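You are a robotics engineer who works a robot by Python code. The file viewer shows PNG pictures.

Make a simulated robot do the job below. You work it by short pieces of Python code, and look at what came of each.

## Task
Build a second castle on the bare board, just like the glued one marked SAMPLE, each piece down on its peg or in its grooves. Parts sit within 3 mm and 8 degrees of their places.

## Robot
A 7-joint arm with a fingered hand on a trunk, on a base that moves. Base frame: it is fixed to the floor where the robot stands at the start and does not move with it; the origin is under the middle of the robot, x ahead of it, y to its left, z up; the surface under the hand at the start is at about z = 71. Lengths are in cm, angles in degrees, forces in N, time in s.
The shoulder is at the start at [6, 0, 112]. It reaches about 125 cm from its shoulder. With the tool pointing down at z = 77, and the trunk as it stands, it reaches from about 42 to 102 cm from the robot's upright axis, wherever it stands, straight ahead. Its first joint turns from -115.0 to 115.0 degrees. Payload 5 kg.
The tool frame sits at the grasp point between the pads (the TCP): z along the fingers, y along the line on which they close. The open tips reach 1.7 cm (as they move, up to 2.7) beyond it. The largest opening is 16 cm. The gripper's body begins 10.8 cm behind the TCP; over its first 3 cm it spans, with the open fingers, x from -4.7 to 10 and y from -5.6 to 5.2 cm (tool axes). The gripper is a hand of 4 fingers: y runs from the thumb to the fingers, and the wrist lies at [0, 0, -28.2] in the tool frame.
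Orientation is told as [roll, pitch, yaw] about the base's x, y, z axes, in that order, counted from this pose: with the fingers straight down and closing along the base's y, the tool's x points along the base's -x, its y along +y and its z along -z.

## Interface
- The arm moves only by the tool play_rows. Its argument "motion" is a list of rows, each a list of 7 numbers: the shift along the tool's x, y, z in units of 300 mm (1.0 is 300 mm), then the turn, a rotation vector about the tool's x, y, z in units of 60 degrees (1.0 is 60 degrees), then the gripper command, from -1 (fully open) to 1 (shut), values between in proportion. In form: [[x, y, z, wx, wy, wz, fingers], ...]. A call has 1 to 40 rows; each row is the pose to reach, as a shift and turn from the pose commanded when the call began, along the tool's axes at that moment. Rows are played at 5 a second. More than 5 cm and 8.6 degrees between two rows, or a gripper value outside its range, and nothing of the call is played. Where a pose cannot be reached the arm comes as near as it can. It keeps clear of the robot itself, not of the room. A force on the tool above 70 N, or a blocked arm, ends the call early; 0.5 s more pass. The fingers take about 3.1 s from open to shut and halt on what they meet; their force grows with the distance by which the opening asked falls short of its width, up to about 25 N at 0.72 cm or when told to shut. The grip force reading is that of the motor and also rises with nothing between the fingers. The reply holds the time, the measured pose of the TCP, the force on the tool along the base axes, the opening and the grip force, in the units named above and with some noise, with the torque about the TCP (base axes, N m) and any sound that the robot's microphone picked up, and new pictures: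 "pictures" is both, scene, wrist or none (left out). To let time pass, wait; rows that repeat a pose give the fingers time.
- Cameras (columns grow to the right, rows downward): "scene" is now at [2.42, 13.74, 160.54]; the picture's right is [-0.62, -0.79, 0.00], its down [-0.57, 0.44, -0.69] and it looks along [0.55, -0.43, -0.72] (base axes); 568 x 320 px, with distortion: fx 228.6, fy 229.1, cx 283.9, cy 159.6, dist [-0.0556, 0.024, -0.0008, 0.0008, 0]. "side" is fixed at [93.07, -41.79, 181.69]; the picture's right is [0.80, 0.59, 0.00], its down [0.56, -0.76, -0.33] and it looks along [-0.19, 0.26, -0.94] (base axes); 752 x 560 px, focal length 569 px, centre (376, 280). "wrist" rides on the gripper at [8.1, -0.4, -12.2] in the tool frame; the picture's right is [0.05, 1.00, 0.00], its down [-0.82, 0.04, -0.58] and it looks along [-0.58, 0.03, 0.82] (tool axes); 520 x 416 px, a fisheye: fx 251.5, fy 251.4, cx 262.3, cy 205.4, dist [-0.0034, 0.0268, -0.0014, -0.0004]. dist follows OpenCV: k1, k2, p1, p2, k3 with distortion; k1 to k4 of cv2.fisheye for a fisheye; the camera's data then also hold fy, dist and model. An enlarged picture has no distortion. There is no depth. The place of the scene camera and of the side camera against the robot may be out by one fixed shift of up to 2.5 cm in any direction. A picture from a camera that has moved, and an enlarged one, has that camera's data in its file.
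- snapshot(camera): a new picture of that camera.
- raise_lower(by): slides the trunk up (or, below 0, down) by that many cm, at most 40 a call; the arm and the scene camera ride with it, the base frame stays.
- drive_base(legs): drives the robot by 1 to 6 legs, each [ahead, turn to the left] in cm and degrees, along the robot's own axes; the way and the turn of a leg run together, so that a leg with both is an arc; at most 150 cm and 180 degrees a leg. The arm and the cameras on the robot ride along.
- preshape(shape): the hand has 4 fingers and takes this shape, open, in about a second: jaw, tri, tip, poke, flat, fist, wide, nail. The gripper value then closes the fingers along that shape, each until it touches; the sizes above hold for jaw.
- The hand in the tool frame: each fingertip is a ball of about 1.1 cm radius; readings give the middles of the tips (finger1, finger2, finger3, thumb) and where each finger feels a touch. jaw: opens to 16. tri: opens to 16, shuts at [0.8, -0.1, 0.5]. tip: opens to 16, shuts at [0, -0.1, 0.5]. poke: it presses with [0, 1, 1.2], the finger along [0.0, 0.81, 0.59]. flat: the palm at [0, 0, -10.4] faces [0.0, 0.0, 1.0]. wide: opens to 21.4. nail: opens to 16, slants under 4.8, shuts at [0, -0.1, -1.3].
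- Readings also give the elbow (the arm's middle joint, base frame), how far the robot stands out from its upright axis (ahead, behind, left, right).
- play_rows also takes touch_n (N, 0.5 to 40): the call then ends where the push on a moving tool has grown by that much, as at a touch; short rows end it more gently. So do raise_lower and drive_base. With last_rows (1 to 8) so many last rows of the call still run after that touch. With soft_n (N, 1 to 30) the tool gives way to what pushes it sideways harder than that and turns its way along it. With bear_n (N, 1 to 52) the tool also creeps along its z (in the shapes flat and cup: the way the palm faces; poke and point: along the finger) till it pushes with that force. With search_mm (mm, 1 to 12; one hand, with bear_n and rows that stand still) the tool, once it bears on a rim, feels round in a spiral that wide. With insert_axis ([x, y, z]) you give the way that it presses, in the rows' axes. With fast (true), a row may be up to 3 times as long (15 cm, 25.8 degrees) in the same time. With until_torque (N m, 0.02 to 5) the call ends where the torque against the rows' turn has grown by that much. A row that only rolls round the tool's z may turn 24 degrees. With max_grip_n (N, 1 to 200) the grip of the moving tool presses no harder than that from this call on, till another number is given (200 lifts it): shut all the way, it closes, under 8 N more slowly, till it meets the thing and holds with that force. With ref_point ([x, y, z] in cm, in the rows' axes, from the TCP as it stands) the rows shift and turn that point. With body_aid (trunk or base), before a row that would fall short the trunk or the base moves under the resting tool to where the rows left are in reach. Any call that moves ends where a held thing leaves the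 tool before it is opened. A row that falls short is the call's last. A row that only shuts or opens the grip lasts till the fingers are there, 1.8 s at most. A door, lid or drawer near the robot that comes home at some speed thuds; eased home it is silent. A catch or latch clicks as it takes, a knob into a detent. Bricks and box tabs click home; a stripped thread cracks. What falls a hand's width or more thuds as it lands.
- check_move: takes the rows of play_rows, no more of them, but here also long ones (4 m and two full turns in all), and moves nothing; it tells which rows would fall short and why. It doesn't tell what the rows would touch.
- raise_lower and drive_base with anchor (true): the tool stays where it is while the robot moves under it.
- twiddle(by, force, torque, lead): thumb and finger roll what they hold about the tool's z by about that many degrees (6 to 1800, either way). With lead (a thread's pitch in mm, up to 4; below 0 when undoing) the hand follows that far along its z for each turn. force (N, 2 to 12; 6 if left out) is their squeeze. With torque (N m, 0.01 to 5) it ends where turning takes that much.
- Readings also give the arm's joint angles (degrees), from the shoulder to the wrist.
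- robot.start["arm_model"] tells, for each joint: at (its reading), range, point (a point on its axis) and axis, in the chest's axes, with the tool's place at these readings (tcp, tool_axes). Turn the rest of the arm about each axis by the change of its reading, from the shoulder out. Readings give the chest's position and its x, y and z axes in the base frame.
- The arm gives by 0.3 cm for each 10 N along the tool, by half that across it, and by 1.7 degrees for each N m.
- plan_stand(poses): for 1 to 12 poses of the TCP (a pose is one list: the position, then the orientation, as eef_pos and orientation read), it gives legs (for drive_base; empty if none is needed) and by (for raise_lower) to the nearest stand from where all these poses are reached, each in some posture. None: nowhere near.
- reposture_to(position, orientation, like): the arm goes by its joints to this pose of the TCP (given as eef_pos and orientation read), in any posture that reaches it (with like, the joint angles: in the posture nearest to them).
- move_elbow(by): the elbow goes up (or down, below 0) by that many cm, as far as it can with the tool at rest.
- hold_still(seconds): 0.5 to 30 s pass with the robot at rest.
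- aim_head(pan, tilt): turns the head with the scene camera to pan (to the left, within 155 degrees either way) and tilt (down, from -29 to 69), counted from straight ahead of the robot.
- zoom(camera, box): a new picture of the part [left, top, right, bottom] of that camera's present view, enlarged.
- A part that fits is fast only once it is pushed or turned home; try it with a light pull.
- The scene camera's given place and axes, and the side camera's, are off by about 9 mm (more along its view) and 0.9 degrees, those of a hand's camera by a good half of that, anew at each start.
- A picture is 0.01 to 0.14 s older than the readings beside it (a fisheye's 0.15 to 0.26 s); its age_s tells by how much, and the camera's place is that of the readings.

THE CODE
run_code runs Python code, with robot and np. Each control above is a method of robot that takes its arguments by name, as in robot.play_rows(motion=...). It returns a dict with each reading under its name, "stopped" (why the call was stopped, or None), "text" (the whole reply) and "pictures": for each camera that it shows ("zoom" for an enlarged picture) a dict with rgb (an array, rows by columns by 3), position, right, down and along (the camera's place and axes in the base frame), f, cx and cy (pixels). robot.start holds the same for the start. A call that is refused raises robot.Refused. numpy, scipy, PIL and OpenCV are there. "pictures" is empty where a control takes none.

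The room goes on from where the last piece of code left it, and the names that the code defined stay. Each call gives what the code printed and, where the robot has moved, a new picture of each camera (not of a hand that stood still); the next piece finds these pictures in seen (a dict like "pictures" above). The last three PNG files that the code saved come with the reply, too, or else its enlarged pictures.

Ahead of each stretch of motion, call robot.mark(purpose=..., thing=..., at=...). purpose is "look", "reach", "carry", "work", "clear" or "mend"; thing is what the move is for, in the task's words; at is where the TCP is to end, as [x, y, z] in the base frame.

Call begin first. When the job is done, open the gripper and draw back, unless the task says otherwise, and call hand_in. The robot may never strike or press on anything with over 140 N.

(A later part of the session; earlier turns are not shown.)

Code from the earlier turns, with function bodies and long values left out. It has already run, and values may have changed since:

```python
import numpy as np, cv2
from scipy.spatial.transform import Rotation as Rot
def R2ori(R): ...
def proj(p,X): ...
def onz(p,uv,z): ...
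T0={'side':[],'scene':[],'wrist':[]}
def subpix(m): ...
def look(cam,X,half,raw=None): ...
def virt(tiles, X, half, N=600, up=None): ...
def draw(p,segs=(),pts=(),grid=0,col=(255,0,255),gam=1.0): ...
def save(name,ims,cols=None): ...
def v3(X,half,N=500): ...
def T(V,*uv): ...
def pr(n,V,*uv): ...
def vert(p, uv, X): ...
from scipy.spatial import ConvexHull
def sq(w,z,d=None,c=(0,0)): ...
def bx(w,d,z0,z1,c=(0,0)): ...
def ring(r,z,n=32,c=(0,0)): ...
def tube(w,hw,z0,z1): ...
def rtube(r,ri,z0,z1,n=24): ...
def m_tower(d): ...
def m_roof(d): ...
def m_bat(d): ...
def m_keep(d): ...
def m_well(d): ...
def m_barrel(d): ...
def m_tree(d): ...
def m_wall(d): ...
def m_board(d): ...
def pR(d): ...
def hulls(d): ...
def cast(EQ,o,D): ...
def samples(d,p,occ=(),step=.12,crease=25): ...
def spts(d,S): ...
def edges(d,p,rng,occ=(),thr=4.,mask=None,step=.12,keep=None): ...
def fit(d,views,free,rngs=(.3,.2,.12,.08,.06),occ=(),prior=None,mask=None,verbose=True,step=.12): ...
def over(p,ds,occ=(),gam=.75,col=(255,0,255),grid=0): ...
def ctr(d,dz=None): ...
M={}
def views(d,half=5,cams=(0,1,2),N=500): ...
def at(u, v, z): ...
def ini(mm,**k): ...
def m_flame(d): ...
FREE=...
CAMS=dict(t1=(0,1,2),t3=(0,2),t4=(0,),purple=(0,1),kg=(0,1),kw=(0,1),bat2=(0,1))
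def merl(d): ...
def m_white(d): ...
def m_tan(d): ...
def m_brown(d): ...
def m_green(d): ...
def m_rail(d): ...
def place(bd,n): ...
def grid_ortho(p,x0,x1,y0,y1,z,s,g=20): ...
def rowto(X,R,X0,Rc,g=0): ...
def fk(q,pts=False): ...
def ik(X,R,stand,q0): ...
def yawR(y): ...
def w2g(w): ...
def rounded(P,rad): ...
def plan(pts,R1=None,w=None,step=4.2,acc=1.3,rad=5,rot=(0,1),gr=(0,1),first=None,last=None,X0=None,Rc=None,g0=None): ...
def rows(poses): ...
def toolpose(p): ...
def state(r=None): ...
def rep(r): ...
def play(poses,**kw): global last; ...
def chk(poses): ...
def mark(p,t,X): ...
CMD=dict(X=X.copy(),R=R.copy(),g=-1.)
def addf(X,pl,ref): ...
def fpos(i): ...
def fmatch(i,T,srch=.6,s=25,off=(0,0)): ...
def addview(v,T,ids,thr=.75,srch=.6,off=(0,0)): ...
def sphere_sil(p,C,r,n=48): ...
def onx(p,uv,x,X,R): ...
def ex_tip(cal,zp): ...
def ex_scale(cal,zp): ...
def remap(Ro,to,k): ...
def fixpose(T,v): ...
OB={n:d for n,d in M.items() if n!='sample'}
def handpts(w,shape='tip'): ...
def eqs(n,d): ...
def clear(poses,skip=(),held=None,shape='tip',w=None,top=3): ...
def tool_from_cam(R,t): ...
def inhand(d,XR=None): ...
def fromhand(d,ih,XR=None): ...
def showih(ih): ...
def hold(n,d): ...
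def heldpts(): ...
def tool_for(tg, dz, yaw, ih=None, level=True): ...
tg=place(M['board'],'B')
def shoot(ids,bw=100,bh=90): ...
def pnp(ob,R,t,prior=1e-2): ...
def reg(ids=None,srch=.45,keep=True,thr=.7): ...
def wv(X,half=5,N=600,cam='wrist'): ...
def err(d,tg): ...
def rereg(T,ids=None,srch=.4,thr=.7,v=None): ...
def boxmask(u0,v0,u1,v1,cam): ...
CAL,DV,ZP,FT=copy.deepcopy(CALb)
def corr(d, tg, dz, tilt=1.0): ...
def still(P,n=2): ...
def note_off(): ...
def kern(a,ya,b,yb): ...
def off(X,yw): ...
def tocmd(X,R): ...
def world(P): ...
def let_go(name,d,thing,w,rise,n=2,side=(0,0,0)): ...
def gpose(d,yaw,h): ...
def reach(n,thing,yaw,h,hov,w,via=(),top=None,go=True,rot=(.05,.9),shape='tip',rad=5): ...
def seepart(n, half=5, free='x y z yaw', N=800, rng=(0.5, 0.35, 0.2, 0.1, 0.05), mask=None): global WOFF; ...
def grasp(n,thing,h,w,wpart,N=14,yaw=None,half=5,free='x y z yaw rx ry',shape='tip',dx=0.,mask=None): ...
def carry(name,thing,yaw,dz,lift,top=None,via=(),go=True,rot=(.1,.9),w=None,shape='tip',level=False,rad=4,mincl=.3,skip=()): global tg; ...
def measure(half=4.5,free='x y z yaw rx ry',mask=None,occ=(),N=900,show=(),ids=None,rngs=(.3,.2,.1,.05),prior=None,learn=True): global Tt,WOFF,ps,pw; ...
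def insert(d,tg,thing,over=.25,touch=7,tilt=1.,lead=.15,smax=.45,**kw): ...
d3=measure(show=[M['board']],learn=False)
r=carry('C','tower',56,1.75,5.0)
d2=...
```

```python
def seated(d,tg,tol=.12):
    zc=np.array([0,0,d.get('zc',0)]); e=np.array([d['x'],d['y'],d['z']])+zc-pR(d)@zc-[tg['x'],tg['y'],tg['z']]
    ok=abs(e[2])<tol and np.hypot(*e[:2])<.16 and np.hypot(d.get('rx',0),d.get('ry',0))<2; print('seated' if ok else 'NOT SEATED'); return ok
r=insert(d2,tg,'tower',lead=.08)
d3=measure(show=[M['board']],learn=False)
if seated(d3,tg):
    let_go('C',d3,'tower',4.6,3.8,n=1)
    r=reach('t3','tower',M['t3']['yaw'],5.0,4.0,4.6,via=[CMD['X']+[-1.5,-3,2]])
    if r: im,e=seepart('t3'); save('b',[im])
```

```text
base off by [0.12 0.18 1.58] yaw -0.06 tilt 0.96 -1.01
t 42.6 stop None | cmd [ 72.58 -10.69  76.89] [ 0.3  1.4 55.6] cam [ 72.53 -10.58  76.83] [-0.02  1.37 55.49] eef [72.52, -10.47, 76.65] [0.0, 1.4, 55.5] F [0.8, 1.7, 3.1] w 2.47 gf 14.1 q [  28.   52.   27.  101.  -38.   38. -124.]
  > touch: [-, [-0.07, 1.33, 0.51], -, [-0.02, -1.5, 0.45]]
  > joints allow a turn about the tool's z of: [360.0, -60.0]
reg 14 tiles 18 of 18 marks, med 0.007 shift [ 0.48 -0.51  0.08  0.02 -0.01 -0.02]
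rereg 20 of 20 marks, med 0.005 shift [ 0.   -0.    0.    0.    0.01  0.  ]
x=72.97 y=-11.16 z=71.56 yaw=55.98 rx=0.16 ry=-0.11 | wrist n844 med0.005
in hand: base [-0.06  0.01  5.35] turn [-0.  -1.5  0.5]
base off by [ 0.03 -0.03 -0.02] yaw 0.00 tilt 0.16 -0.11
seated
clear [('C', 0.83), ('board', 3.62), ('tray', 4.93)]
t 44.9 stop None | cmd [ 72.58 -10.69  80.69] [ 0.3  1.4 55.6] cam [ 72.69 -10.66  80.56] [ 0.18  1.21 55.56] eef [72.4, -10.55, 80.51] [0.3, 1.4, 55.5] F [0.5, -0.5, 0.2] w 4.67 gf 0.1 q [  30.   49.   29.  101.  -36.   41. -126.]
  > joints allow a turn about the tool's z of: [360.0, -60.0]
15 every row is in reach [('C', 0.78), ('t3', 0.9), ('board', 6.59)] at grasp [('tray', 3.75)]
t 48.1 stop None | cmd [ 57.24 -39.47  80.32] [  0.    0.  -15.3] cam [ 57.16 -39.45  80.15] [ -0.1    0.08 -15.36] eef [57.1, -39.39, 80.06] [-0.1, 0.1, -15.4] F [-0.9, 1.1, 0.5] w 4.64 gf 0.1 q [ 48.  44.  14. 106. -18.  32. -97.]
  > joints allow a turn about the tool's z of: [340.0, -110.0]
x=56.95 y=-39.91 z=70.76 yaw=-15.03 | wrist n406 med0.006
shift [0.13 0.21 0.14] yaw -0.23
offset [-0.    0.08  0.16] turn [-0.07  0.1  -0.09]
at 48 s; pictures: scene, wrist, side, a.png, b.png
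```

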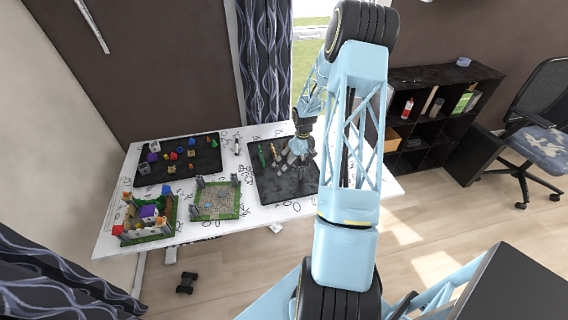

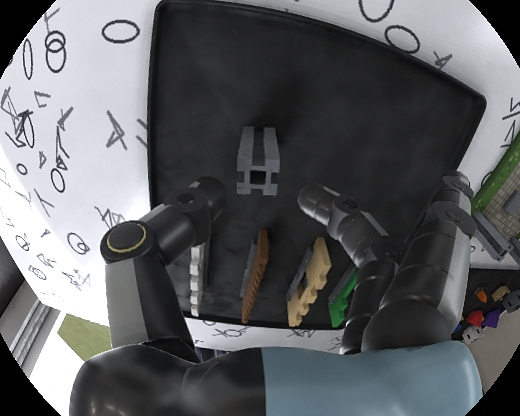

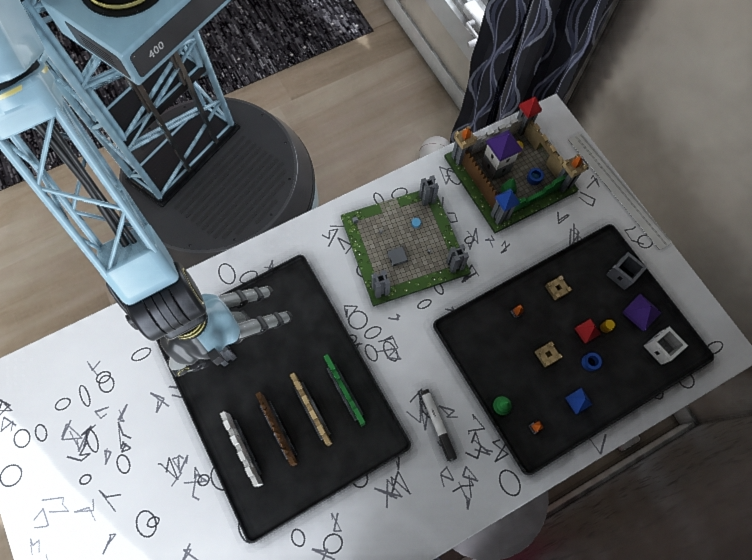

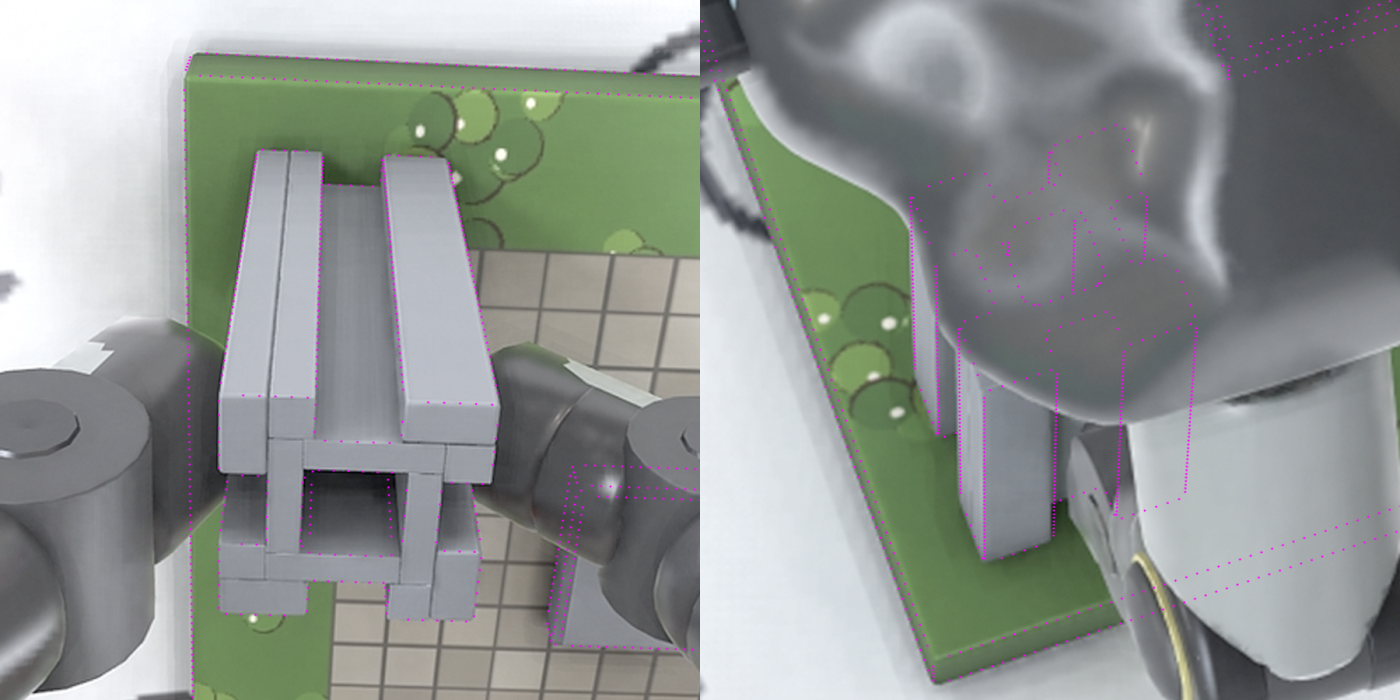

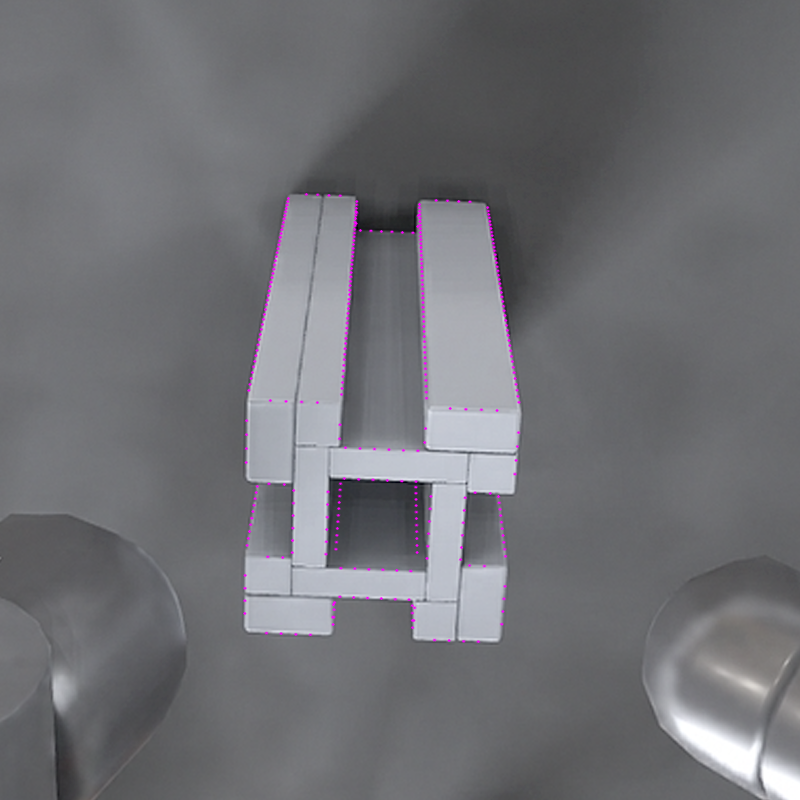

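```python
im=grasp('t3','tower',5.0,4.4,2.7)
r=carry('D','tower',-34,1.75,5.0,via=[[54.5,-12,82.3]])
if r: d2=measure(show=[M['board']])
```

```text
way down [('t3', 0.7), ('tray', 3.75)]
t 51.1 stop None | cmd [ 57.11 -39.68  76.19] [  0.    0.  -15.2] cam [ 57.23 -39.64  76.13] [ -0.29  -0.02 -15.36] eef [57.1, -39.54, 75.98] [-0.2, 0.1, -15.4] F [0.1, -0.3, 0.4] w 2.33 gf 14.1 q [ 47.  48.  12. 106. -20.  29. -96.]
  > mean force: [0.03, -0.01, 0.31]
  > touch: [-, [0.07, 1.42, 0.54], -, [-0.01, -1.44, 0.33]]
  > joints allow a turn about the tool's z of: [340.0, -110.0]
x=57.05 y=-39.51 z=71.16 yaw=-14.02 rx=-1.46 ry=-0.60 | wrist n396 med0.004
in hand: base [-0.   -0.01  5.18] turn [-1.  -0.9  1.3]
16 every row is in reach [('board', 0.57), ('A', 0.98), ('tray', 2.39), ('C', 4.69)] | seated [('A', 0.98), ('board', 2.85), ('tray', 4.17)]
t 54.5 stop None | cmd [59.74 -2.34 78.54] [  0.    0.  -35.4] cam [59.78 -2.36 78.32] [  0.15  -0.05 -35.39] eef [59.62, -2.27, 78.24] [0.5, 0.0, -35.4] F [0.0, -1.0, -0.2] w 2.33 gf 13.7 q [  7.  38.   5. 122.  -9.  19. -49.]
  > mean force: [0.3, -0.3, -0.45]
  > touch: [-, [0.0, 1.43, 0.58], -, [-0.03, -1.43, 0.37]]
  > joints allow a turn about the tool's z of: [290.0, -170.0]
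reg 14 tiles 15 of 15 marks, med 0.006 shift [0.08 0.36 0.11 0.07 0.08 0.01]
rereg 16 of 16 marks, med 0.007 shift [ 0. -0. -0. -0. -0. -0.]
offset [ 0.11  0.36 -0.13] turn [ 0.16 -0.05 -0.01]
x=59.83 y=-1.87 z=73.22 yaw=-34.05 rx=-1.65 ry=-0.58 | wrist n837 med0.004
in hand: base [-0.05 -0.02  5.19] turn [-1.2 -1.5  1.3]
base off by [0.22 0.13 1.64] yaw -0.02 tilt -1.65 -0.58
at 55 s; pictures: scene, wrist, side, a.png
```

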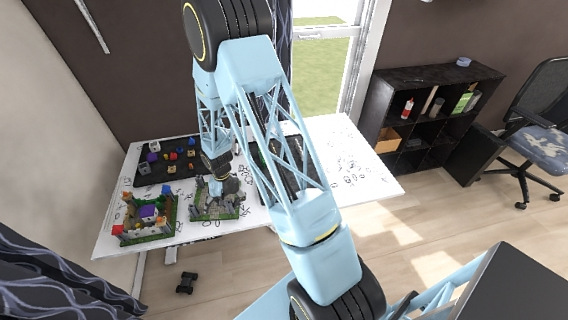

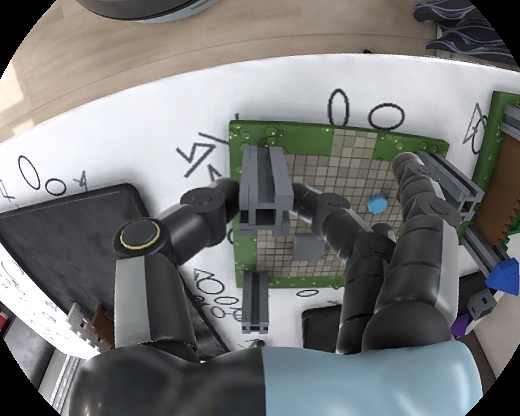

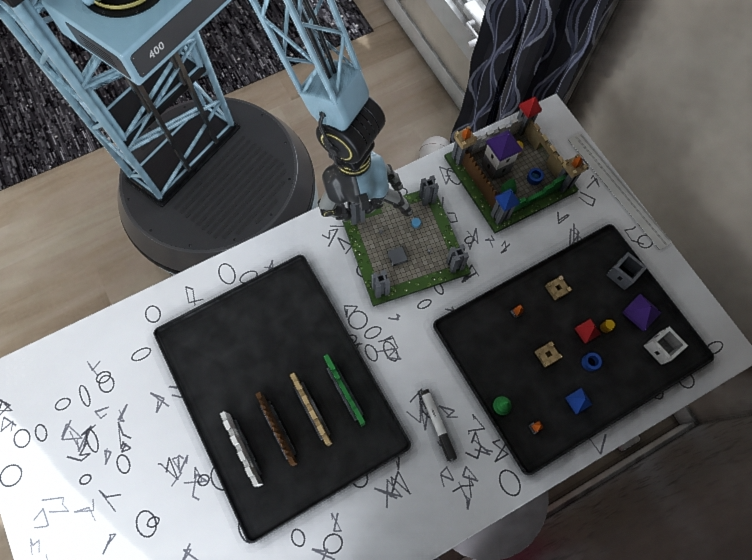

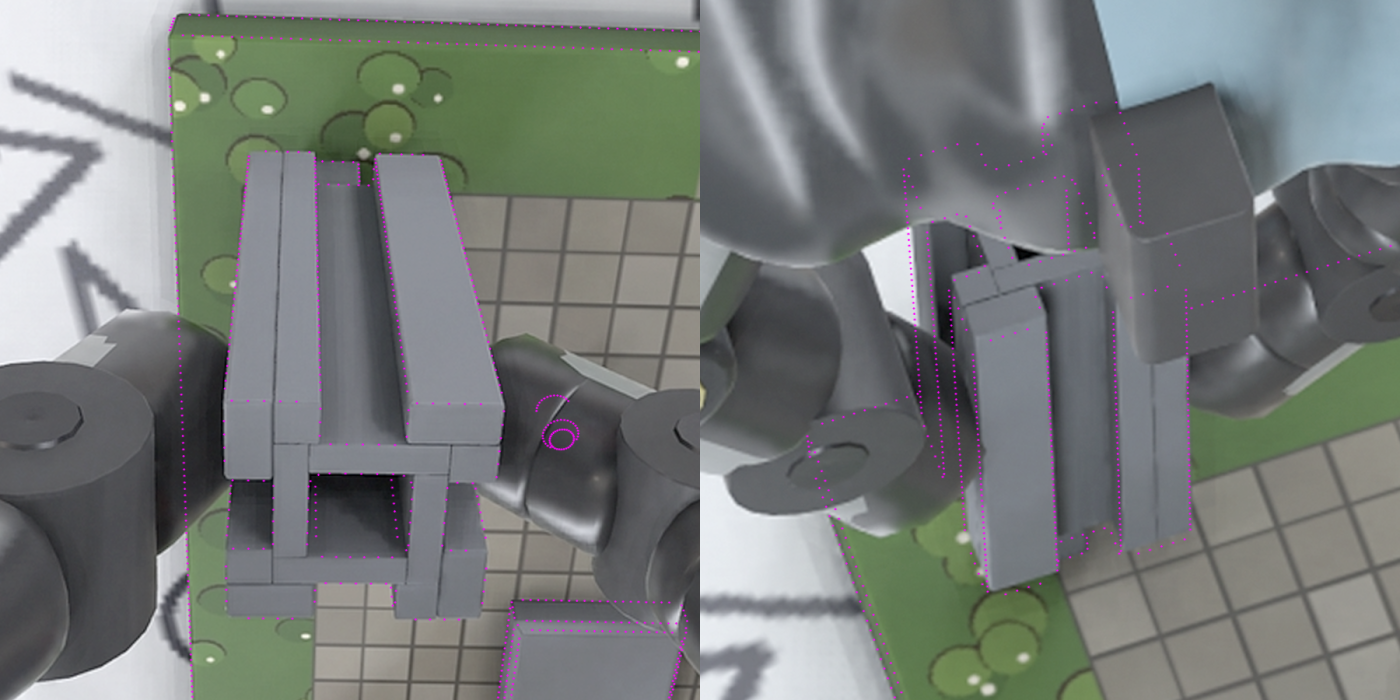

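```python
r=insert(d2,tg,'tower',lead=.08)
d3=measure(show=[M['board']],learn=False); seated(d3,tg)
```

```text
base off by [0.22 0.13 1.64] yaw -0.02 tilt -1.65 -0.58
t 56.7 stop None | cmd [59.57 -2.63 76.65] [  1.    1.4 -35.3] cam [59.53 -2.68 76.55] [  0.69   1.24 -35.37] eef [59.47, -2.54, 76.54] [0.8, 1.2, -35.3] F [-1.1, -0.2, 2.7] w 2.33 gf 13.8 q [  9.  40.   6. 122.  -9.  19. -50.]
  > touch: [-, [-0.01, 1.45, 0.58], -, [0.06, -1.38, 0.41]]
  > joints allow a turn about the tool's z of: [290.0, -170.0]
reg 14 tiles 13 of 13 marks, med 0.005 shift [ 0.13  0.4   0.18  0.08 -0.05  0.02]
rereg 15 of 15 marks, med 0.005 shift [ 0.01 -0.   -0.   -0.    0.01  0.  ]
x=59.66 y=-2.16 z=71.58 yaw=-34.02 rx=-0.07 ry=0.10 | wrist n842 med0.004
in hand: base [-0.03  0.    5.15] turn [-0.9 -1.2  1.3]
base off by [-0.01 -0.01 -0.  ] yaw 0.01 tilt -0.07 0.10
seated
at 57 s; pictures: scene, wrist, side, a.png
```

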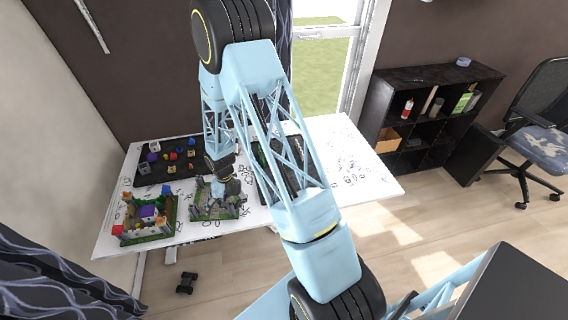

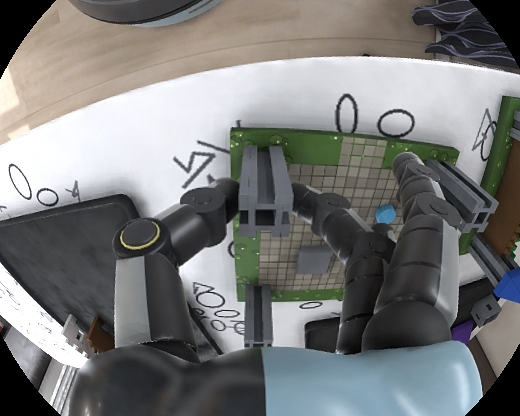

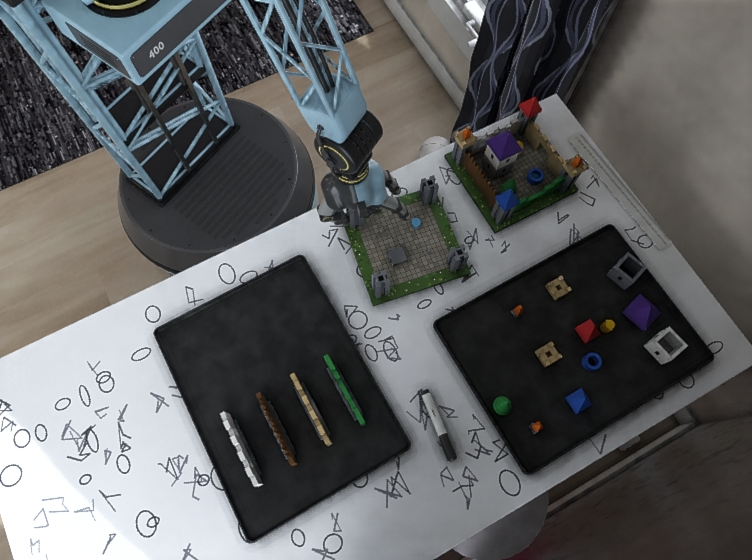

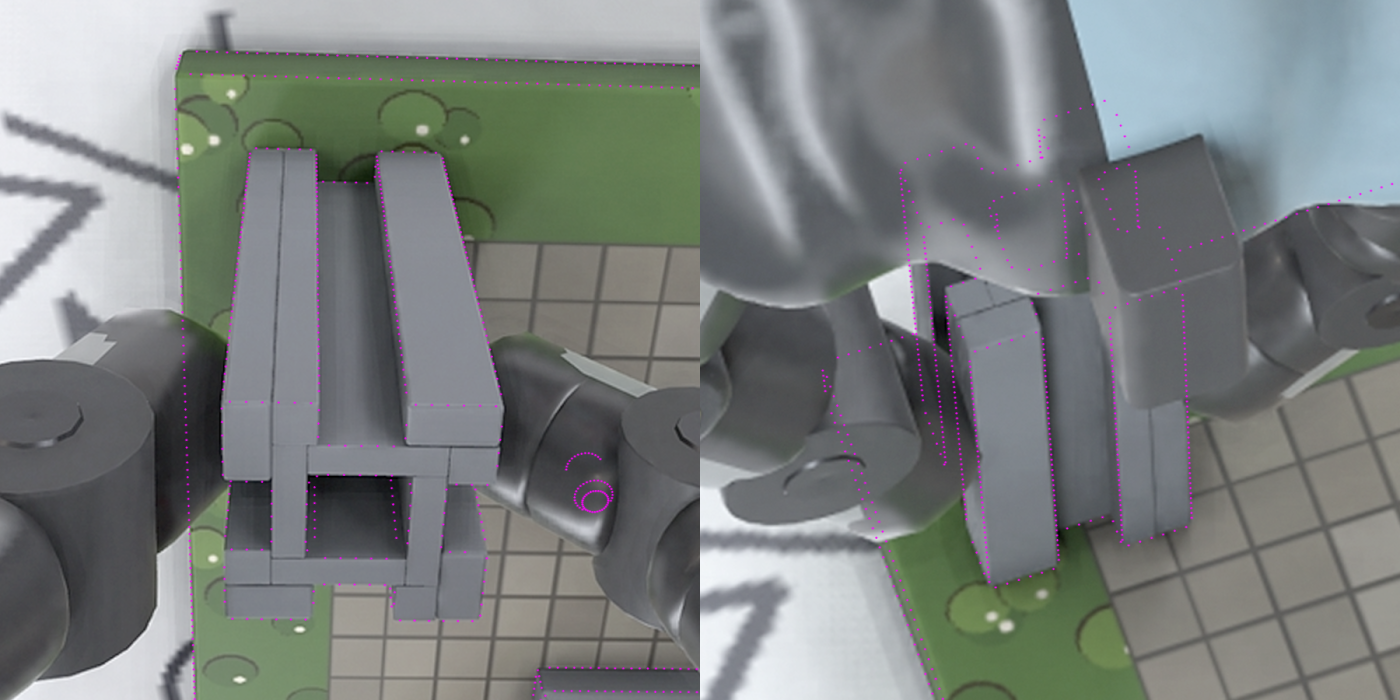

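```python
ZT=ZP['table']+.5
ims=[]
for n in 'red blue purple bat1 bat2 kg kw well barrel tree f1 f2'.split():
    V=[wv(ctr(M[n]),4.5,500,'side')]+views(M[n],4.5,[c for c in CAMS.get(n,(0,1,2)) if c],500); print(n,end=': ')
    if n in('barrel','tree','kg','well'): M[n]['z']=ZT
    if n in('f1','f2'): M[n]['z']=ZT+.8
    fr=FREE[n].replace(' z ',' ') if n in('kg','well') else FREE[n]
    M[n]=fit(M[n],V,fr+(' q1 q2' if n=='tree' else ''),rngs=(.15,.1,.06)); OB[n]=M[n]
def m_rail(d): return [bx(d.get('rl',10.6),d.get('rw',.5),0,d.get('rh',1.0),(0,s*d.get('ro',.7))) for s in(1,-1)]
for n in('green','tan','brown','white'):
    M[n]['z']=ZT; V=views(M[n],8.5,CAMS.get(n,(0,1,2)),800); print(n,end=': ')
    rl=dict(M[n],m_=m_rail,rl=10.6,rw=.5,rh=.9,ro=.7)
    M[n]=fit(M[n],V,FREE[n],rngs=(.15,.1,.06),occ=[rl]); OB[n]=M[n]
    rl=fit(dict(rl,x=M[n]['x'],y=M[n]['y'],yaw=M[n]['yaw']),V,'rl rw rh ro',rngs=(.25,.15,.1,.06),occ=[M[n]]); OB['rail_'+n]=rl
    if n in('green','brown'): ims+=[over(V[-1],[rl],occ=[M[n]])]
save('a',ims)
for n in('well','barrel','tree'): M[n]['sym']=0
for n in('green','tan','brown','white'): M[n]['sym']=180
```

```text
red: x=110.32 y=6.09 z=71.71 yaw=-23.72 w=3.38 e=0.97 h=4.20 | side n294 med0.011 scene n255 med0.012 wrist n214 med0.006
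blue: x=115.65 y=-6.66 z=71.73 yaw=-23.60 w=3.38 e=0.97 h=4.19 | side n295 med0.009 scene n261 med0.012 wrist n214 med0.008
purple: x=116.95 y=15.80 z=71.68 yaw=-9.66 w=5.19 e=0.96 h=4.55 | side n419 med0.008 scene n328 med0.011
bat1: x=106.49 y=-2.62 z=71.74 yaw=-23.69 w=3.41 hole=1.08 e=1.18 m=0.70 h=1.76 | side n324 med0.006 scene n287 med0.019 wrist n309 med0.006
bat2: x=101.16 y=10.13 z=71.70 yaw=-23.68 w=3.41 hole=1.07 e=1.19 m=0.70 h=1.76 | side n326 med0.004 scene n293 med0.008
kg: x=110.20 y=21.19 yaw=-7.97 w=4.61 hole=3.48 h=4.20 | side n566 med0.004 scene n528 med0.006
kw: x=123.37 y=11.82 z=71.72 yaw=-15.57 w=4.62 hole=3.48 h=3.77 | side n571 med0.004 scene n490 med0.011
well: x=114.00 y=1.40 r=1.61 ri=1.04 h=1.82 | side n226 med0.004 scene n196 med0.018 wrist n197 med0.006
barrel: x=112.93 y=9.34 r=1.01 r0=0.89 h=2.52 | side n79 med0.007 scene n67 med0.013 wrist n56 med0.008
tree: x=104.69 y=-15.99 rt=0.69 z1=1.62 r1=1.70 z2=2.97 r2=1.35 z3=4.27 r3=0.99 h=6.27 q1=0.82 q2=0.55 | side n142 med0.006 scene n155 med0.015 wrist n165 med0.006
f1: x=111.85 y=-15.37 yaw=-23.36 w=1.28 e=1.77 h=3.14 | side n128 med0.005 scene n100 med0.022 wrist n97 med0.007
f2: x=97.32 y=1.41 yaw=-23.80 w=1.28 e=1.75 h=3.14 | side n110 med0.007 scene n95 med0.021 wrist n85 med0.004
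green: x=79.64 y=-31.38 yaw=-23.44 L=14.08 t=0.80 h=4.63 h0=1.97 h1=3.31 a1=2.52 a2=4.22 | side n690 med0.006 scene n519 med0.016 wrist n592 med0.006
rl=10.81 rw=0.58 rh=1.11 ro=0.70 | side n390 med0.010 scene n277 med0.020 wrist n324 med0.005
tan: x=76.84 y=-37.81 yaw=-23.44 L=14.13 t=0.81 h=4.61 mw=1.57 mp=3.01 mh=5.43 gw=3.78 gh=3.42 | side n551 med0.006 scene n458 med0.015 wrist n440 med0.009
rl=11.00 rw=0.51 rh=1.20 ro=0.73 | side n409 med0.011 scene n278 med0.014 wrist n300 med0.009
brown: x=74.04 y=-44.24 yaw=-23.44 L=14.14 t=0.79 h=4.66 mp=0.97 mh=5.60 | side n609 med0.008 scene n446 med0.018 wrist n372 med0.014
rl=11.01 rw=0.50 rh=1.14 ro=0.73 | side n386 med0.006 scene n275 med0.013 wrist n298 med0.008
white: x=71.26 y=-50.69 yaw=-23.44 L=14.12 t=0.80 h=4.57 mw=1.55 mp=3.01 mh=5.37 | side n432 med0.005 wrist n423 med0.007
rl=11.01 rw=0.49 rh=1.15 ro=0.74 | side n295 med0.003 wrist n287 med0.006
at 57 s; pictures: a.png
```

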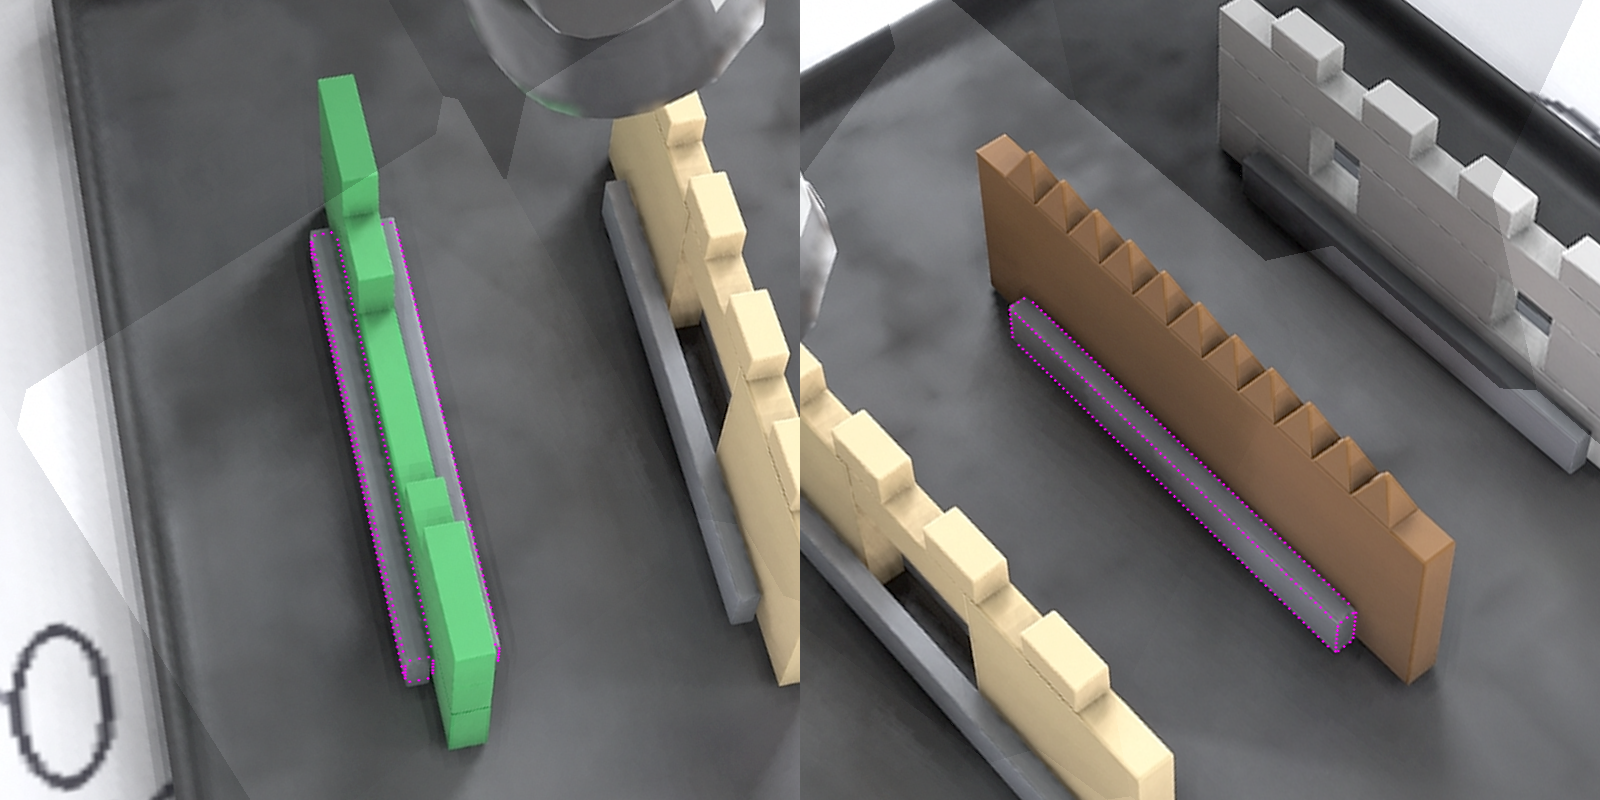

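```python
def at0(u,v,z):
    old=dict(T0['side'][0]); old['cam']=None
    return onz(T0['side'][0],proj(old,np.array([125-v/12,50-u/12,70.])),z)[0]
def m_bar(d): return [bx(d['L'],d['t'],0,d['h'])]
def bars(name,a,b,t,h,z):
    L=np.linalg.norm((b-a)[:2]); n=int(np.ceil(L/10))
    for k in range(n):
        c=a+(b-a)*(k+.5)/n; OB['%s%d'%(name,k)]=dict(m_=m_bar,x=c[0],y=c[1],z=z,yaw=np.degrees(np.arctan2(*(b-a)[[1,0]])),L=L/n,t=t,h=h)
zr=ZP['table']+1.5
c0,c1,c2=at0(248,262,zr),at0(738,478,zr),at0(897,113,zr); c3=c0+c2-c1; print(c0,c1,c2,c3)
for k,(a,b) in enumerate(((c0,c1),(c1,c2),(c2,c3),(c3,c0))): bars('rimF%d_'%k,a,b,1.0,1.6,ZP['table'])
c0,c1,c2=at0(1003,360,zr),at0(788,850,zr),at0(1153,1012,zr); c3=c0+c2-c1
for k,(a,b) in enumerate(((c0,c1),(c1,c2),(c2,c3),(c3,c0))): bars('rimN%d_'%k,a,b,1.0,1.6,ZP['table'])
bars('pen',at0(882,405,71.5),at0(970,265,71.5),2.2,2.2,ZP['table'])
OB['D']=dict(d3)
GR=dict(kg=(3.0,4.6),kw=(2.4,4.6),purple=(.5,5.2),red=(.5,3.4),blue=(.5,3.4),bat1=(.65,3.4),bat2=(.65,3.4),f1=(1.3,1.3),f2=(1.3,1.3),well=(1.35,3.2),barrel=(1.55,2.0),tree=(2.62,2.6))
def cl(d,yaw,h,w,skip,shape='tip',s=0):
    G,R=gpose(d,yaw,h); G=G+pR(d)@[s,0,0]
    c=[x for x in clear([(G,R,0),(G+[0,0,3],R,0)],skip=skip,w=w,shape=shape,top=4) if x[0] not in('tray',)]
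    c=[x for x in c if not(x[0]=='board' and x[1]>.05 and h<1.7)]
    return c[0] if c else ('-',9)
def table(order):
    keep=dict(OB)
    for n,nm in order:
        t=place(M['board'],nm)
        if n in GR:
            h,w=GR[n]; ys=[M[n]['yaw']+a for a in(-180,-90,0,90)] if 'yaw' in M[n] else range(-195,90,15); yt=[t['yaw']+a for a in(-180,-90,0,90)] if 'yaw' in M[n] else range(-195,90,15)
            f=lambda d,y: '%d:%s %.1f'%(y,*cl(d,y,h,w+1.4,[n]))
            print(n,'PICK ',' | '.join(f(M[n],y) for y in ys)); OB.pop(n); print(nm,'PLACE',' | '.join(f(t,y) for y in yt))
        else:
            for sh,s in ((('tip',-3.4),('tip',3.4)) if n=='green' else (('jaw',0),('tip',0))):
                h=2.7 if n=='green' else 4.0
                f=lambda d,y: '%d:%s %.1f'%(y,*cl(d,y,h,2.0,[n,'rail_'+n],sh,s))
                print(n,sh,s,'PICK',' | '.join(f(M[n],M[n]['yaw']+a) for a in(-180,0)),' PLACE',' | '.join(f(t,t['yaw']+a) for a in(-180,0)))
            OB.pop(n)
        OB['P_'+nm]=t
    OB.clear(); OB.update(keep)
table([(n,n) for n in 'green tree well barrel kg tan white brown kw purple red blue'.split()]+[('bat2','batA'),('bat1','batC'),('f2','fA'),('f1','fC')])
```

```text
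[102.72  28.99  71.89] [ 85.57 -10.8   71.89] [115.04 -23.44  71.89] [132.19  16.36  71.89]
green tip -3.4 PICK -203:brown -0.2 | -23:tan 0.9  PLACE -214:board 0.9 | -34:S_blue -1.7
green tip 3.4 PICK -203:brown -0.2 | -23:pen0 0.5  PLACE -214:C 0.9 | -34:S_B -2.2
tree PICK  -195:pen1 0.2 | -180:pen1 0.2 | -165:rimF1_2 0.3 | -150:rimF1_2 0.3 | -135:rimF1_2 0.3 | -120:rimF1_2 0.8 | -105:rimF1_1 0.7 | -90:rimF1_1 0.4 | -75:rimF1_1 0.4 | -60:blue -0.2 | -45:rimF1_2 0.4 | -30:bat1 -0.6 | -15:bat1 0.2 | 0:bat1 -0.6 | 15:bat1 0.1 | 30:rimF1_2 0.4 | 45:rimF1_2 0.4 | 60:rimF1_0 0.8 | 75:rimF1_1 0.7
tree PLACE -195:P_green -0.9 | -180:C -2.4 | -165:C -0.2 | -150:P_green 0.8 | -135:B 0.8 | -120:B 0.2 | -105:B -0.5 | -90:B -1.3 | -75:B -1.4 | -60:P_green -1.1 | -45:P_green -1.3 | -30:P_green -1.0 | -15:P_green -0.8 | 0:P_green -0.3 | 15:A -1.5 | 30:A -1.3 | 45:A -1.5 | 60:A -0.9 | 75:B -0.5
well PICK  -195:blue -0.1 | -180:blue -0.6 | -165:red 0.1 | -150:blue -0.9 | -135:red -0.9 | -120:rimF2_2 -0.5 | -105:rimF2_2 -0.5 | -90:rimF2_2 -0.5 | -75:rimF2_2 -0.5 | -60:kw -2.0 | -45:kw -0.8 | -30:kw -2.3 | -15:purple -0.5 | 0:purple -0.9 | 15:red 0.1 | 30:red -0.5 | 45:red -0.9 | 60:red -0.4 | 75:bat2 -0.4
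well PLACE -195:P_green -1.6 | -180:A -1.3 | -165:A -2.0 | -150:A -1.1 | -135:B 0.1 | -120:B -2.2 | -105:B -0.4 | -90:B -2.4 | -75:P_green -0.9 | -60:P_green -0.8 | -45:P_green -1.4 | -30:P_green -1.5 | -15:P_green -1.5 | 0:P_green -1.3 | 15:A -1.9 | 30:A -1.1 | 45:A -0.5 | 60:A -0.0 | 75:P_tree 0.3
barrel PICK  -195:red -1.3 | -180:red -0.6 | -165:red 0.0 | -150:red 0.6 | -135:red 0.9 | -120:kw 0.8 | -105:kw -1.4 | -90:kw -2.9 | -75:kw -1.3 | -60:kw -2.9 | -45:kw -1.5 | -30:red -1.6 | -15:red -1.3 | 0:kg -2.0 | 15:kg -1.2 | 30:kg -2.2 | 45:kg -0.8 | 60:bat2 -0.8 | 75:bat2 -1.2
barrel PLACE -195:D 0.9 | -180:C 0.8 | -165:C -1.4 | -150:C -1.1 | -135:C -1.6 | -120:C -0.7 | -105:P_tree -0.6 | -90:P_tree -1.5 | -75:D -1.7 | -60:P_tree -1.7 | -45:P_green -1.3 | -30:A -2.2 | -15:P_green -1.3 | 0:A -2.4 | 15:A -0.2 | 30:D 1.6 | 45:D 0.6 | 60:D -0.1 | 75:D -0.8
kg PICK  -187:bat2 0.8 | -97:purple 0.2 | -7:rimF3_2 0.7 | 82:purple 1.0
kg PLACE -214:P_tree -0.1 | -124:C -0.1 | -34:P_green -1.4 | 55:D -0.1
tan jaw 0 PICK -203:brown 1.7 | -23:brown 1.7  PLACE -124:P_barrel 0.5 | 55:P_well 1.7
tan tip 0 PICK -203:white -0.1 | -23:brown 1.7  PLACE -124:P_kg -0.9 | 55:P_well 1.7
white jaw 0 PICK -203:brown 1.7 | -23:brown 1.7  PLACE -214:P_kg -0.4 | -34:P_kg -0.4
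white tip 0 PICK -203:brown 1.7 | -23:brown 0.7  PLACE -214:P_kg -0.4 | -34:P_tree -0.6
brown jaw 0 PICK -203:rail_white 2.5 | -23:rail_tan 2.4  PLACE -124:P_kg -0.4 | 55:P_kg -0.4
brown tip 0 PICK -203:rail_white 2.1 | -23:rail_tan 2.0  PLACE -124:P_kg -0.4 | 55:P_kg -0.4
kw PICK  -195:rimF2_2 1.4 | -105:purple 0.0 | -15:rimF3_1 1.4 | 74:purple -0.1
kw PLACE -214:P_white 0.0 | -124:P_brown 0.6 | -34:B 0.0 | 55:D 0.1
purple PICK  -189:red -1.0 | -99:rimF3_0 -0.5 | -9:rimF3_1 0.2 | 80:bat2 2.8
purple PLACE -214:P_kw 1.0 | -124:P_kw 1.0 | -34:B 0.8 | 55:D 0.7
red PICK  -203:bat1 0.1 | -113:rimF2_2 1.8 | -23:bat1 1.5 | 66:bat2 0.1
red PLACE -214:P_tan 1.0 | -124:P_purple -1.1 | -34:P_tan 0.8 | 55:D 1.0
blue PICK  -203:f1 1.2 | -113:rimF2_1 0.4 | -23:rimF2_2 1.3 | 66:bat1 0.1
blue PLACE -214:P_purple -1.1 | -124:B 1.0 | -34:P_brown -0.1 | 55:B 1.0
bat2 PICK  -203:f2 1.2 | -113:rimF0_1 0.5 | -23:rimF0_0 1.4 | 66:rimF0_1 0.4
batA PLACE -214:A 1.0 | -124:P_tree 0.9 | -34:S_purple 0.4 | 55:A 1.0
bat1 PICK  -203:rimF1_2 1.5 | -113:rimF2_1 1.9 | -23:f2 3.6 | 66:f2 1.2
batC PLACE -214:P_brown -0.0 | -124:C 1.0 | -34:P_brown -0.1 | 55:P_purple 0.3
f2 PICK  -203:rimF0_4 1.2 | -113:rimF0_2 1.2 | -23:rimF0_1 1.4 | 66:P_blue 0.0
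fA PLACE -214:P_batA -0.1 | -124:P_batA -0.1 | -34:P_batA -0.1 | 55:P_batA -0.1
f1 PICK  -203:rimF1_2 1.4 | -113:rimF2_0 1.4 | -23:rimF1_2 1.4 | 66:rimF2_0 1.3
fC PLACE -214:P_batC -0.1 | -124:P_batC -0.1 | -34:P_batC -0.1 | 55:P_batC -0.1
at 57 s; pictures: none, as the robot has not moved
```

```python
from scipy.spatial import cKDTree
_KD={}
def surf(n,d):
    key=(n,round(d['x'],3),round(d['y'],3),round(d['z'],3),round(d.get('yaw',0),2))
    if key not in _KD:
        H=hulls(d); H=[np.vstack(H)] if d['m_'] in(m_well,m_tower,m_keep) else H; S=[]
        for h in H:
            for tr in ConvexHull(h).simplices:
                a,b,c=h[tr]; m=int(max(np.linalg.norm(b-a),np.linalg.norm(c-a),np.linalg.norm(c-b))/.2)+1
                u,v=np.meshgrid(np.arange(m+1),np.arange(m+1)); k=u+v<=m; S.append(a+np.outer(u[k]/m,b-a)+np.outer(v[k]/m,c-a))
        _KD[key]=cKDTree(np.unique(np.vstack(S).round(2),axis=0))
    return _KD[key]
_hp=handpts
def handpts(w,shape='tip'):
    if shape=='jaws':   # jaw whose side fingers meet nothing and shut
        S=_hp(0,'jaw'); return np.vstack([_hp(w,'jaw'),S[(np.abs(S[:,0])==3)&(S[:,1]>0)]])
    return _hp(w,shape)
def clear(poses,skip=(),held=None,shape='tip',w=None,top=3):
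    res={}; Q=[]
    for i,p in enumerate(poses):
        Q.append(p)
        if i+1<len(poses):
            q=poses[i+1]; m=int(np.linalg.norm(q[0]-p[0])/.8)+2
            for s in np.arange(1,m)/m: Q.append((p[0]*(1-s)+q[0]*s,p[1]@Rot.from_rotvec(s*Rot.from_matrix(p[1].T@q[1]).as_rotvec()).as_matrix(),p[2]))
    A=[]
    for X,R,g in Q:
        S=handpts(8*(1-g) if w is None else w,shape)
        if held is not None: S=np.vstack([S,np.c_[held,np.zeros(len(held))]])
        A.append(np.c_[X+S[:,:3]@R.T,S[:,3]])
    A=np.vstack(A)
    for n,d in OB.items():
        if n in skip: continue
        B=A[(np.hypot(A[:,0]-d['x'],A[:,1]-d['y'])<(19 if n=='board' else 12 if 'L' in d else 9))&(A[:,2]<d['z']+12)]
        if len(B):
            ins=np.min([(B[:,:3]@E[:,:3].T+E[:,3]).max(1) for E in eqs(n,d)],axis=0)
            k=ins-B[:,3]<3
            if k.any(): res[n]=round(float((np.where(ins[k]<0,ins[k],surf(n,d).query(B[k,:3])[0])-B[k,3]).min()),2)
    res['tray']=round(float((A[:,2]-A[:,3]).min()-ZP['table']-.5),2)
    return sorted(res.items(),key=lambda kv:kv[1])[:top]
def table(order,only=None):
    keep=dict(OB)
    for n,nm,opts in order:
        t=place(M['board'],nm)
        for sh,s,h,w in opts:
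            A=(-180,0) if 'L' in M[n] else (-180,-90,0,90)
            ys=[M[n]['yaw']+a for a in A] if 'yaw' in M[n] else range(-255,100,15); yt=[t['yaw']+a for a in A] if 'yaw' in M[n] else range(-255,100,15)
            def g(d,Y):
                L=[(y,*cl(d,y,h,w,[n,'rail_'+n],sh,s)) for y in Y]
                if len(L)>4: L=sorted(sorted(L,key=lambda a:-a[2])[:7])
                return ' | '.join('%d:%s %.1f'%a for a in L)
            print(n,sh,s,'PICK ',g(M[n],ys)); print('      ',nm,'PLACE',g(t,yt))
        OB.pop(n); OB['P_'+nm]=t
    OB.clear(); OB.update(keep)
inner=[('tree','tree',[('jaws',0,2.62,4.2)]),('well','well',[('jaws',0,1.35,4.3)]),('barrel','barrel',[('jaws',0,1.55,3.1)]),('kg','kg',[('jaws',0,3.2,5.7),('tip',0,3.2,5.7)])]
wl=[('white','white',[('jaw',-1.5,4.1,1.8)]),('brown','brown',[('jaw',1.4,4.0,1.8),('jaw',-1.4,4.0,1.8)])]
print('--- green first'); table([('green','green',[('tip',3.4,2.7,1.8)])]+inner+wl+[('tan','tan',[('jaw',0,4.0,1.8)])])
print('--- green late'); table(inner+wl+[('green','green',[('tip',-4.8,3.9,1.8),('tip',-4.2,2.9,1.8)]),('tan','tan',[('tip',0,4.0,1.8)])])
```

```text
--- green first
green tip 3.4 PICK  -203:brown -0.1 | -23:pen0 1.0
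       green PLACE -214:C 1.0 | -34:S_B -2.2
tree jaws 0 PICK  -75:rimF1_2 0.4 | -60:rimF1_2 0.4 | -45:rimF1_2 0.4 | -30:rimF1_2 0.4 | -15:rimF1_2 0.4 | 0:rimF1_2 0.4 | 15:rimF1_2 0.4
       tree PLACE -195:P_green -0.8 | -180:P_green -0.0 | -165:B -0.0 | -150:B -0.5 | 45:P_green -0.8 | 60:P_green -0.4 | 75:B -0.4
well jaws 0 PICK  -195:bat1 0.2 | -180:red 1.0 | -165:red 0.2 | -105:red 0.5 | -90:red 1.4 | -75:bat1 1.4 | -60:red 0.7
       well PLACE -255:P_green -0.1 | -240:P_green -0.6 | -150:A -1.0 | -135:P_green -0.1 | -120:P_green -0.6 | 75:A -0.5 | 90:A 0.0
barrel jaws 0 PICK  -120:red -0.9 | -105:red -0.2 | -90:purple -0.1 | -75:purple -0.6 | 0:red -0.6 | 15:purple -0.5 | 30:purple -0.8
       barrel PLACE -135:D 2.2 | -120:D 1.0 | -45:D 0.3 | -30:D 1.6 | -15:P_well 1.2 | 0:P_well 0.7 | 15:D 0.2
kg jaws 0 PICK  -187:rimF3_2 1.0 | -97:purple 0.4 | -7:rimF3_2 0.8 | 82:rimF3_2 1.1
       kg PLACE -214:C -0.0 | -124:C -0.0 | -34:P_tree 0.2 | 55:P_barrel 0.8
kg tip 0 PICK  -187:rimF3_2 1.0 | -97:purple 0.3 | -7:rimF3_2 0.8 | 82:purple 1.4
       kg PLACE -214:P_tree 0.2 | -124:C 0.6 | -34:P_green -1.4 | 55:D -0.0
white jaw -1.5 PICK  -203:brown 2.6 | -23:brown 2.5
       white PLACE -214:P_kg 0.8 | -34:P_kg -0.1
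brown jaw 1.4 PICK  -203:tan 2.2 | -23:tan 2.2
       brown PLACE -124:P_kg 0.7 | 55:P_tree -0.1
brown jaw -1.4 PICK  -203:tan 2.2 | -23:tan 2.2
       brown PLACE -124:P_kg -0.0 | 55:P_kg -0.1
tan jaw 0 PICK  -203:rail_brown 3.8 | -23:rail_green 3.8
       tan PLACE -124:P_barrel 0.8 | 55:D 2.6
--- green late
tree jaws 0 PICK  -75:rimF1_2 0.4 | -60:rimF1_2 0.4 | -45:rimF1_2 0.4 | -30:rimF1_2 0.4 | -15:rimF1_2 0.4 | 0:rimF1_2 0.4 | 15:rimF1_2 0.4
       tree PLACE -210:board 1.1 | -195:board 0.8 | -180:board 0.7 | 15:B 0.7 | 30:board 1.4 | 45:board 1.4 | 60:B 0.8
well jaws 0 PICK  -195:bat1 0.2 | -180:red 1.0 | -165:red 0.2 | -105:red 0.5 | -90:red 1.4 | -75:bat1 1.4 | -60:red 0.7
       well PLACE -255:A 0.6 | -240:A 1.4 | -225:P_tree 1.9 | -210:A 1.3 | -135:A 0.3 | -120:P_tree 0.2 | -105:P_tree 0.1
barrel jaws 0 PICK  -120:red -0.9 | -105:red -0.2 | -90:purple -0.1 | -75:purple -0.6 | 0:red -0.6 | 15:purple -0.5 | 30:purple -0.8
       barrel PLACE -135:D 2.2 | -120:D 1.0 | -45:D 0.3 | -30:D 1.6 | -15:P_well 1.2 | 0:P_well 0.7 | 15:D 0.2
kg jaws 0 PICK  -187:rimF3_2 1.0 | -97:purple 0.4 | -7:rimF3_2 0.8 | 82:rimF3_2 1.1
       kg PLACE -214:C -0.0 | -124:C -0.0 | -34:P_tree 0.2 | 55:P_barrel 0.8
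kg tip 0 PICK  -187:rimF3_2 1.0 | -97:purple 0.3 | -7:rimF3_2 0.8 | 82:purple 1.4
       kg PLACE -214:P_tree 0.2 | -124:C 0.6 | -34:B -0.1 | 55:D -0.0
white jaw -1.5 PICK  -203:brown 2.6 | -23:brown 2.5
       white PLACE -214:P_kg 0.8 | -34:P_kg -0.1
brown jaw 1.4 PICK  -203:tan 2.2 | -23:tan 2.2
       brown PLACE -124:P_kg 0.7 | 55:P_tree -0.1
brown jaw -1.4 PICK  -203:tan 2.2 | -23:tan 2.2
       brown PLACE -124:P_kg -0.0 | 55:P_kg -0.1
green tip -4.8 PICK  -203:tan 0.9 | -23:tan 2.2
       green PLACE -214:A 0.8 | -34:S_brown -0.7
green tip -4.2 PICK  -203:tan 0.4 | -23:tan 1.7
       green PLACE -214:P_well 0.1 | -34:S_brown -1.0
tan tip 0 PICK  -203:rail_brown 3.0 | -23:rimN0_2 2.5
       tan PLACE -124:P_kg -0.9 | 55:P_well 2.6
at 57 s; pictures: none, as the robot has not moved
```

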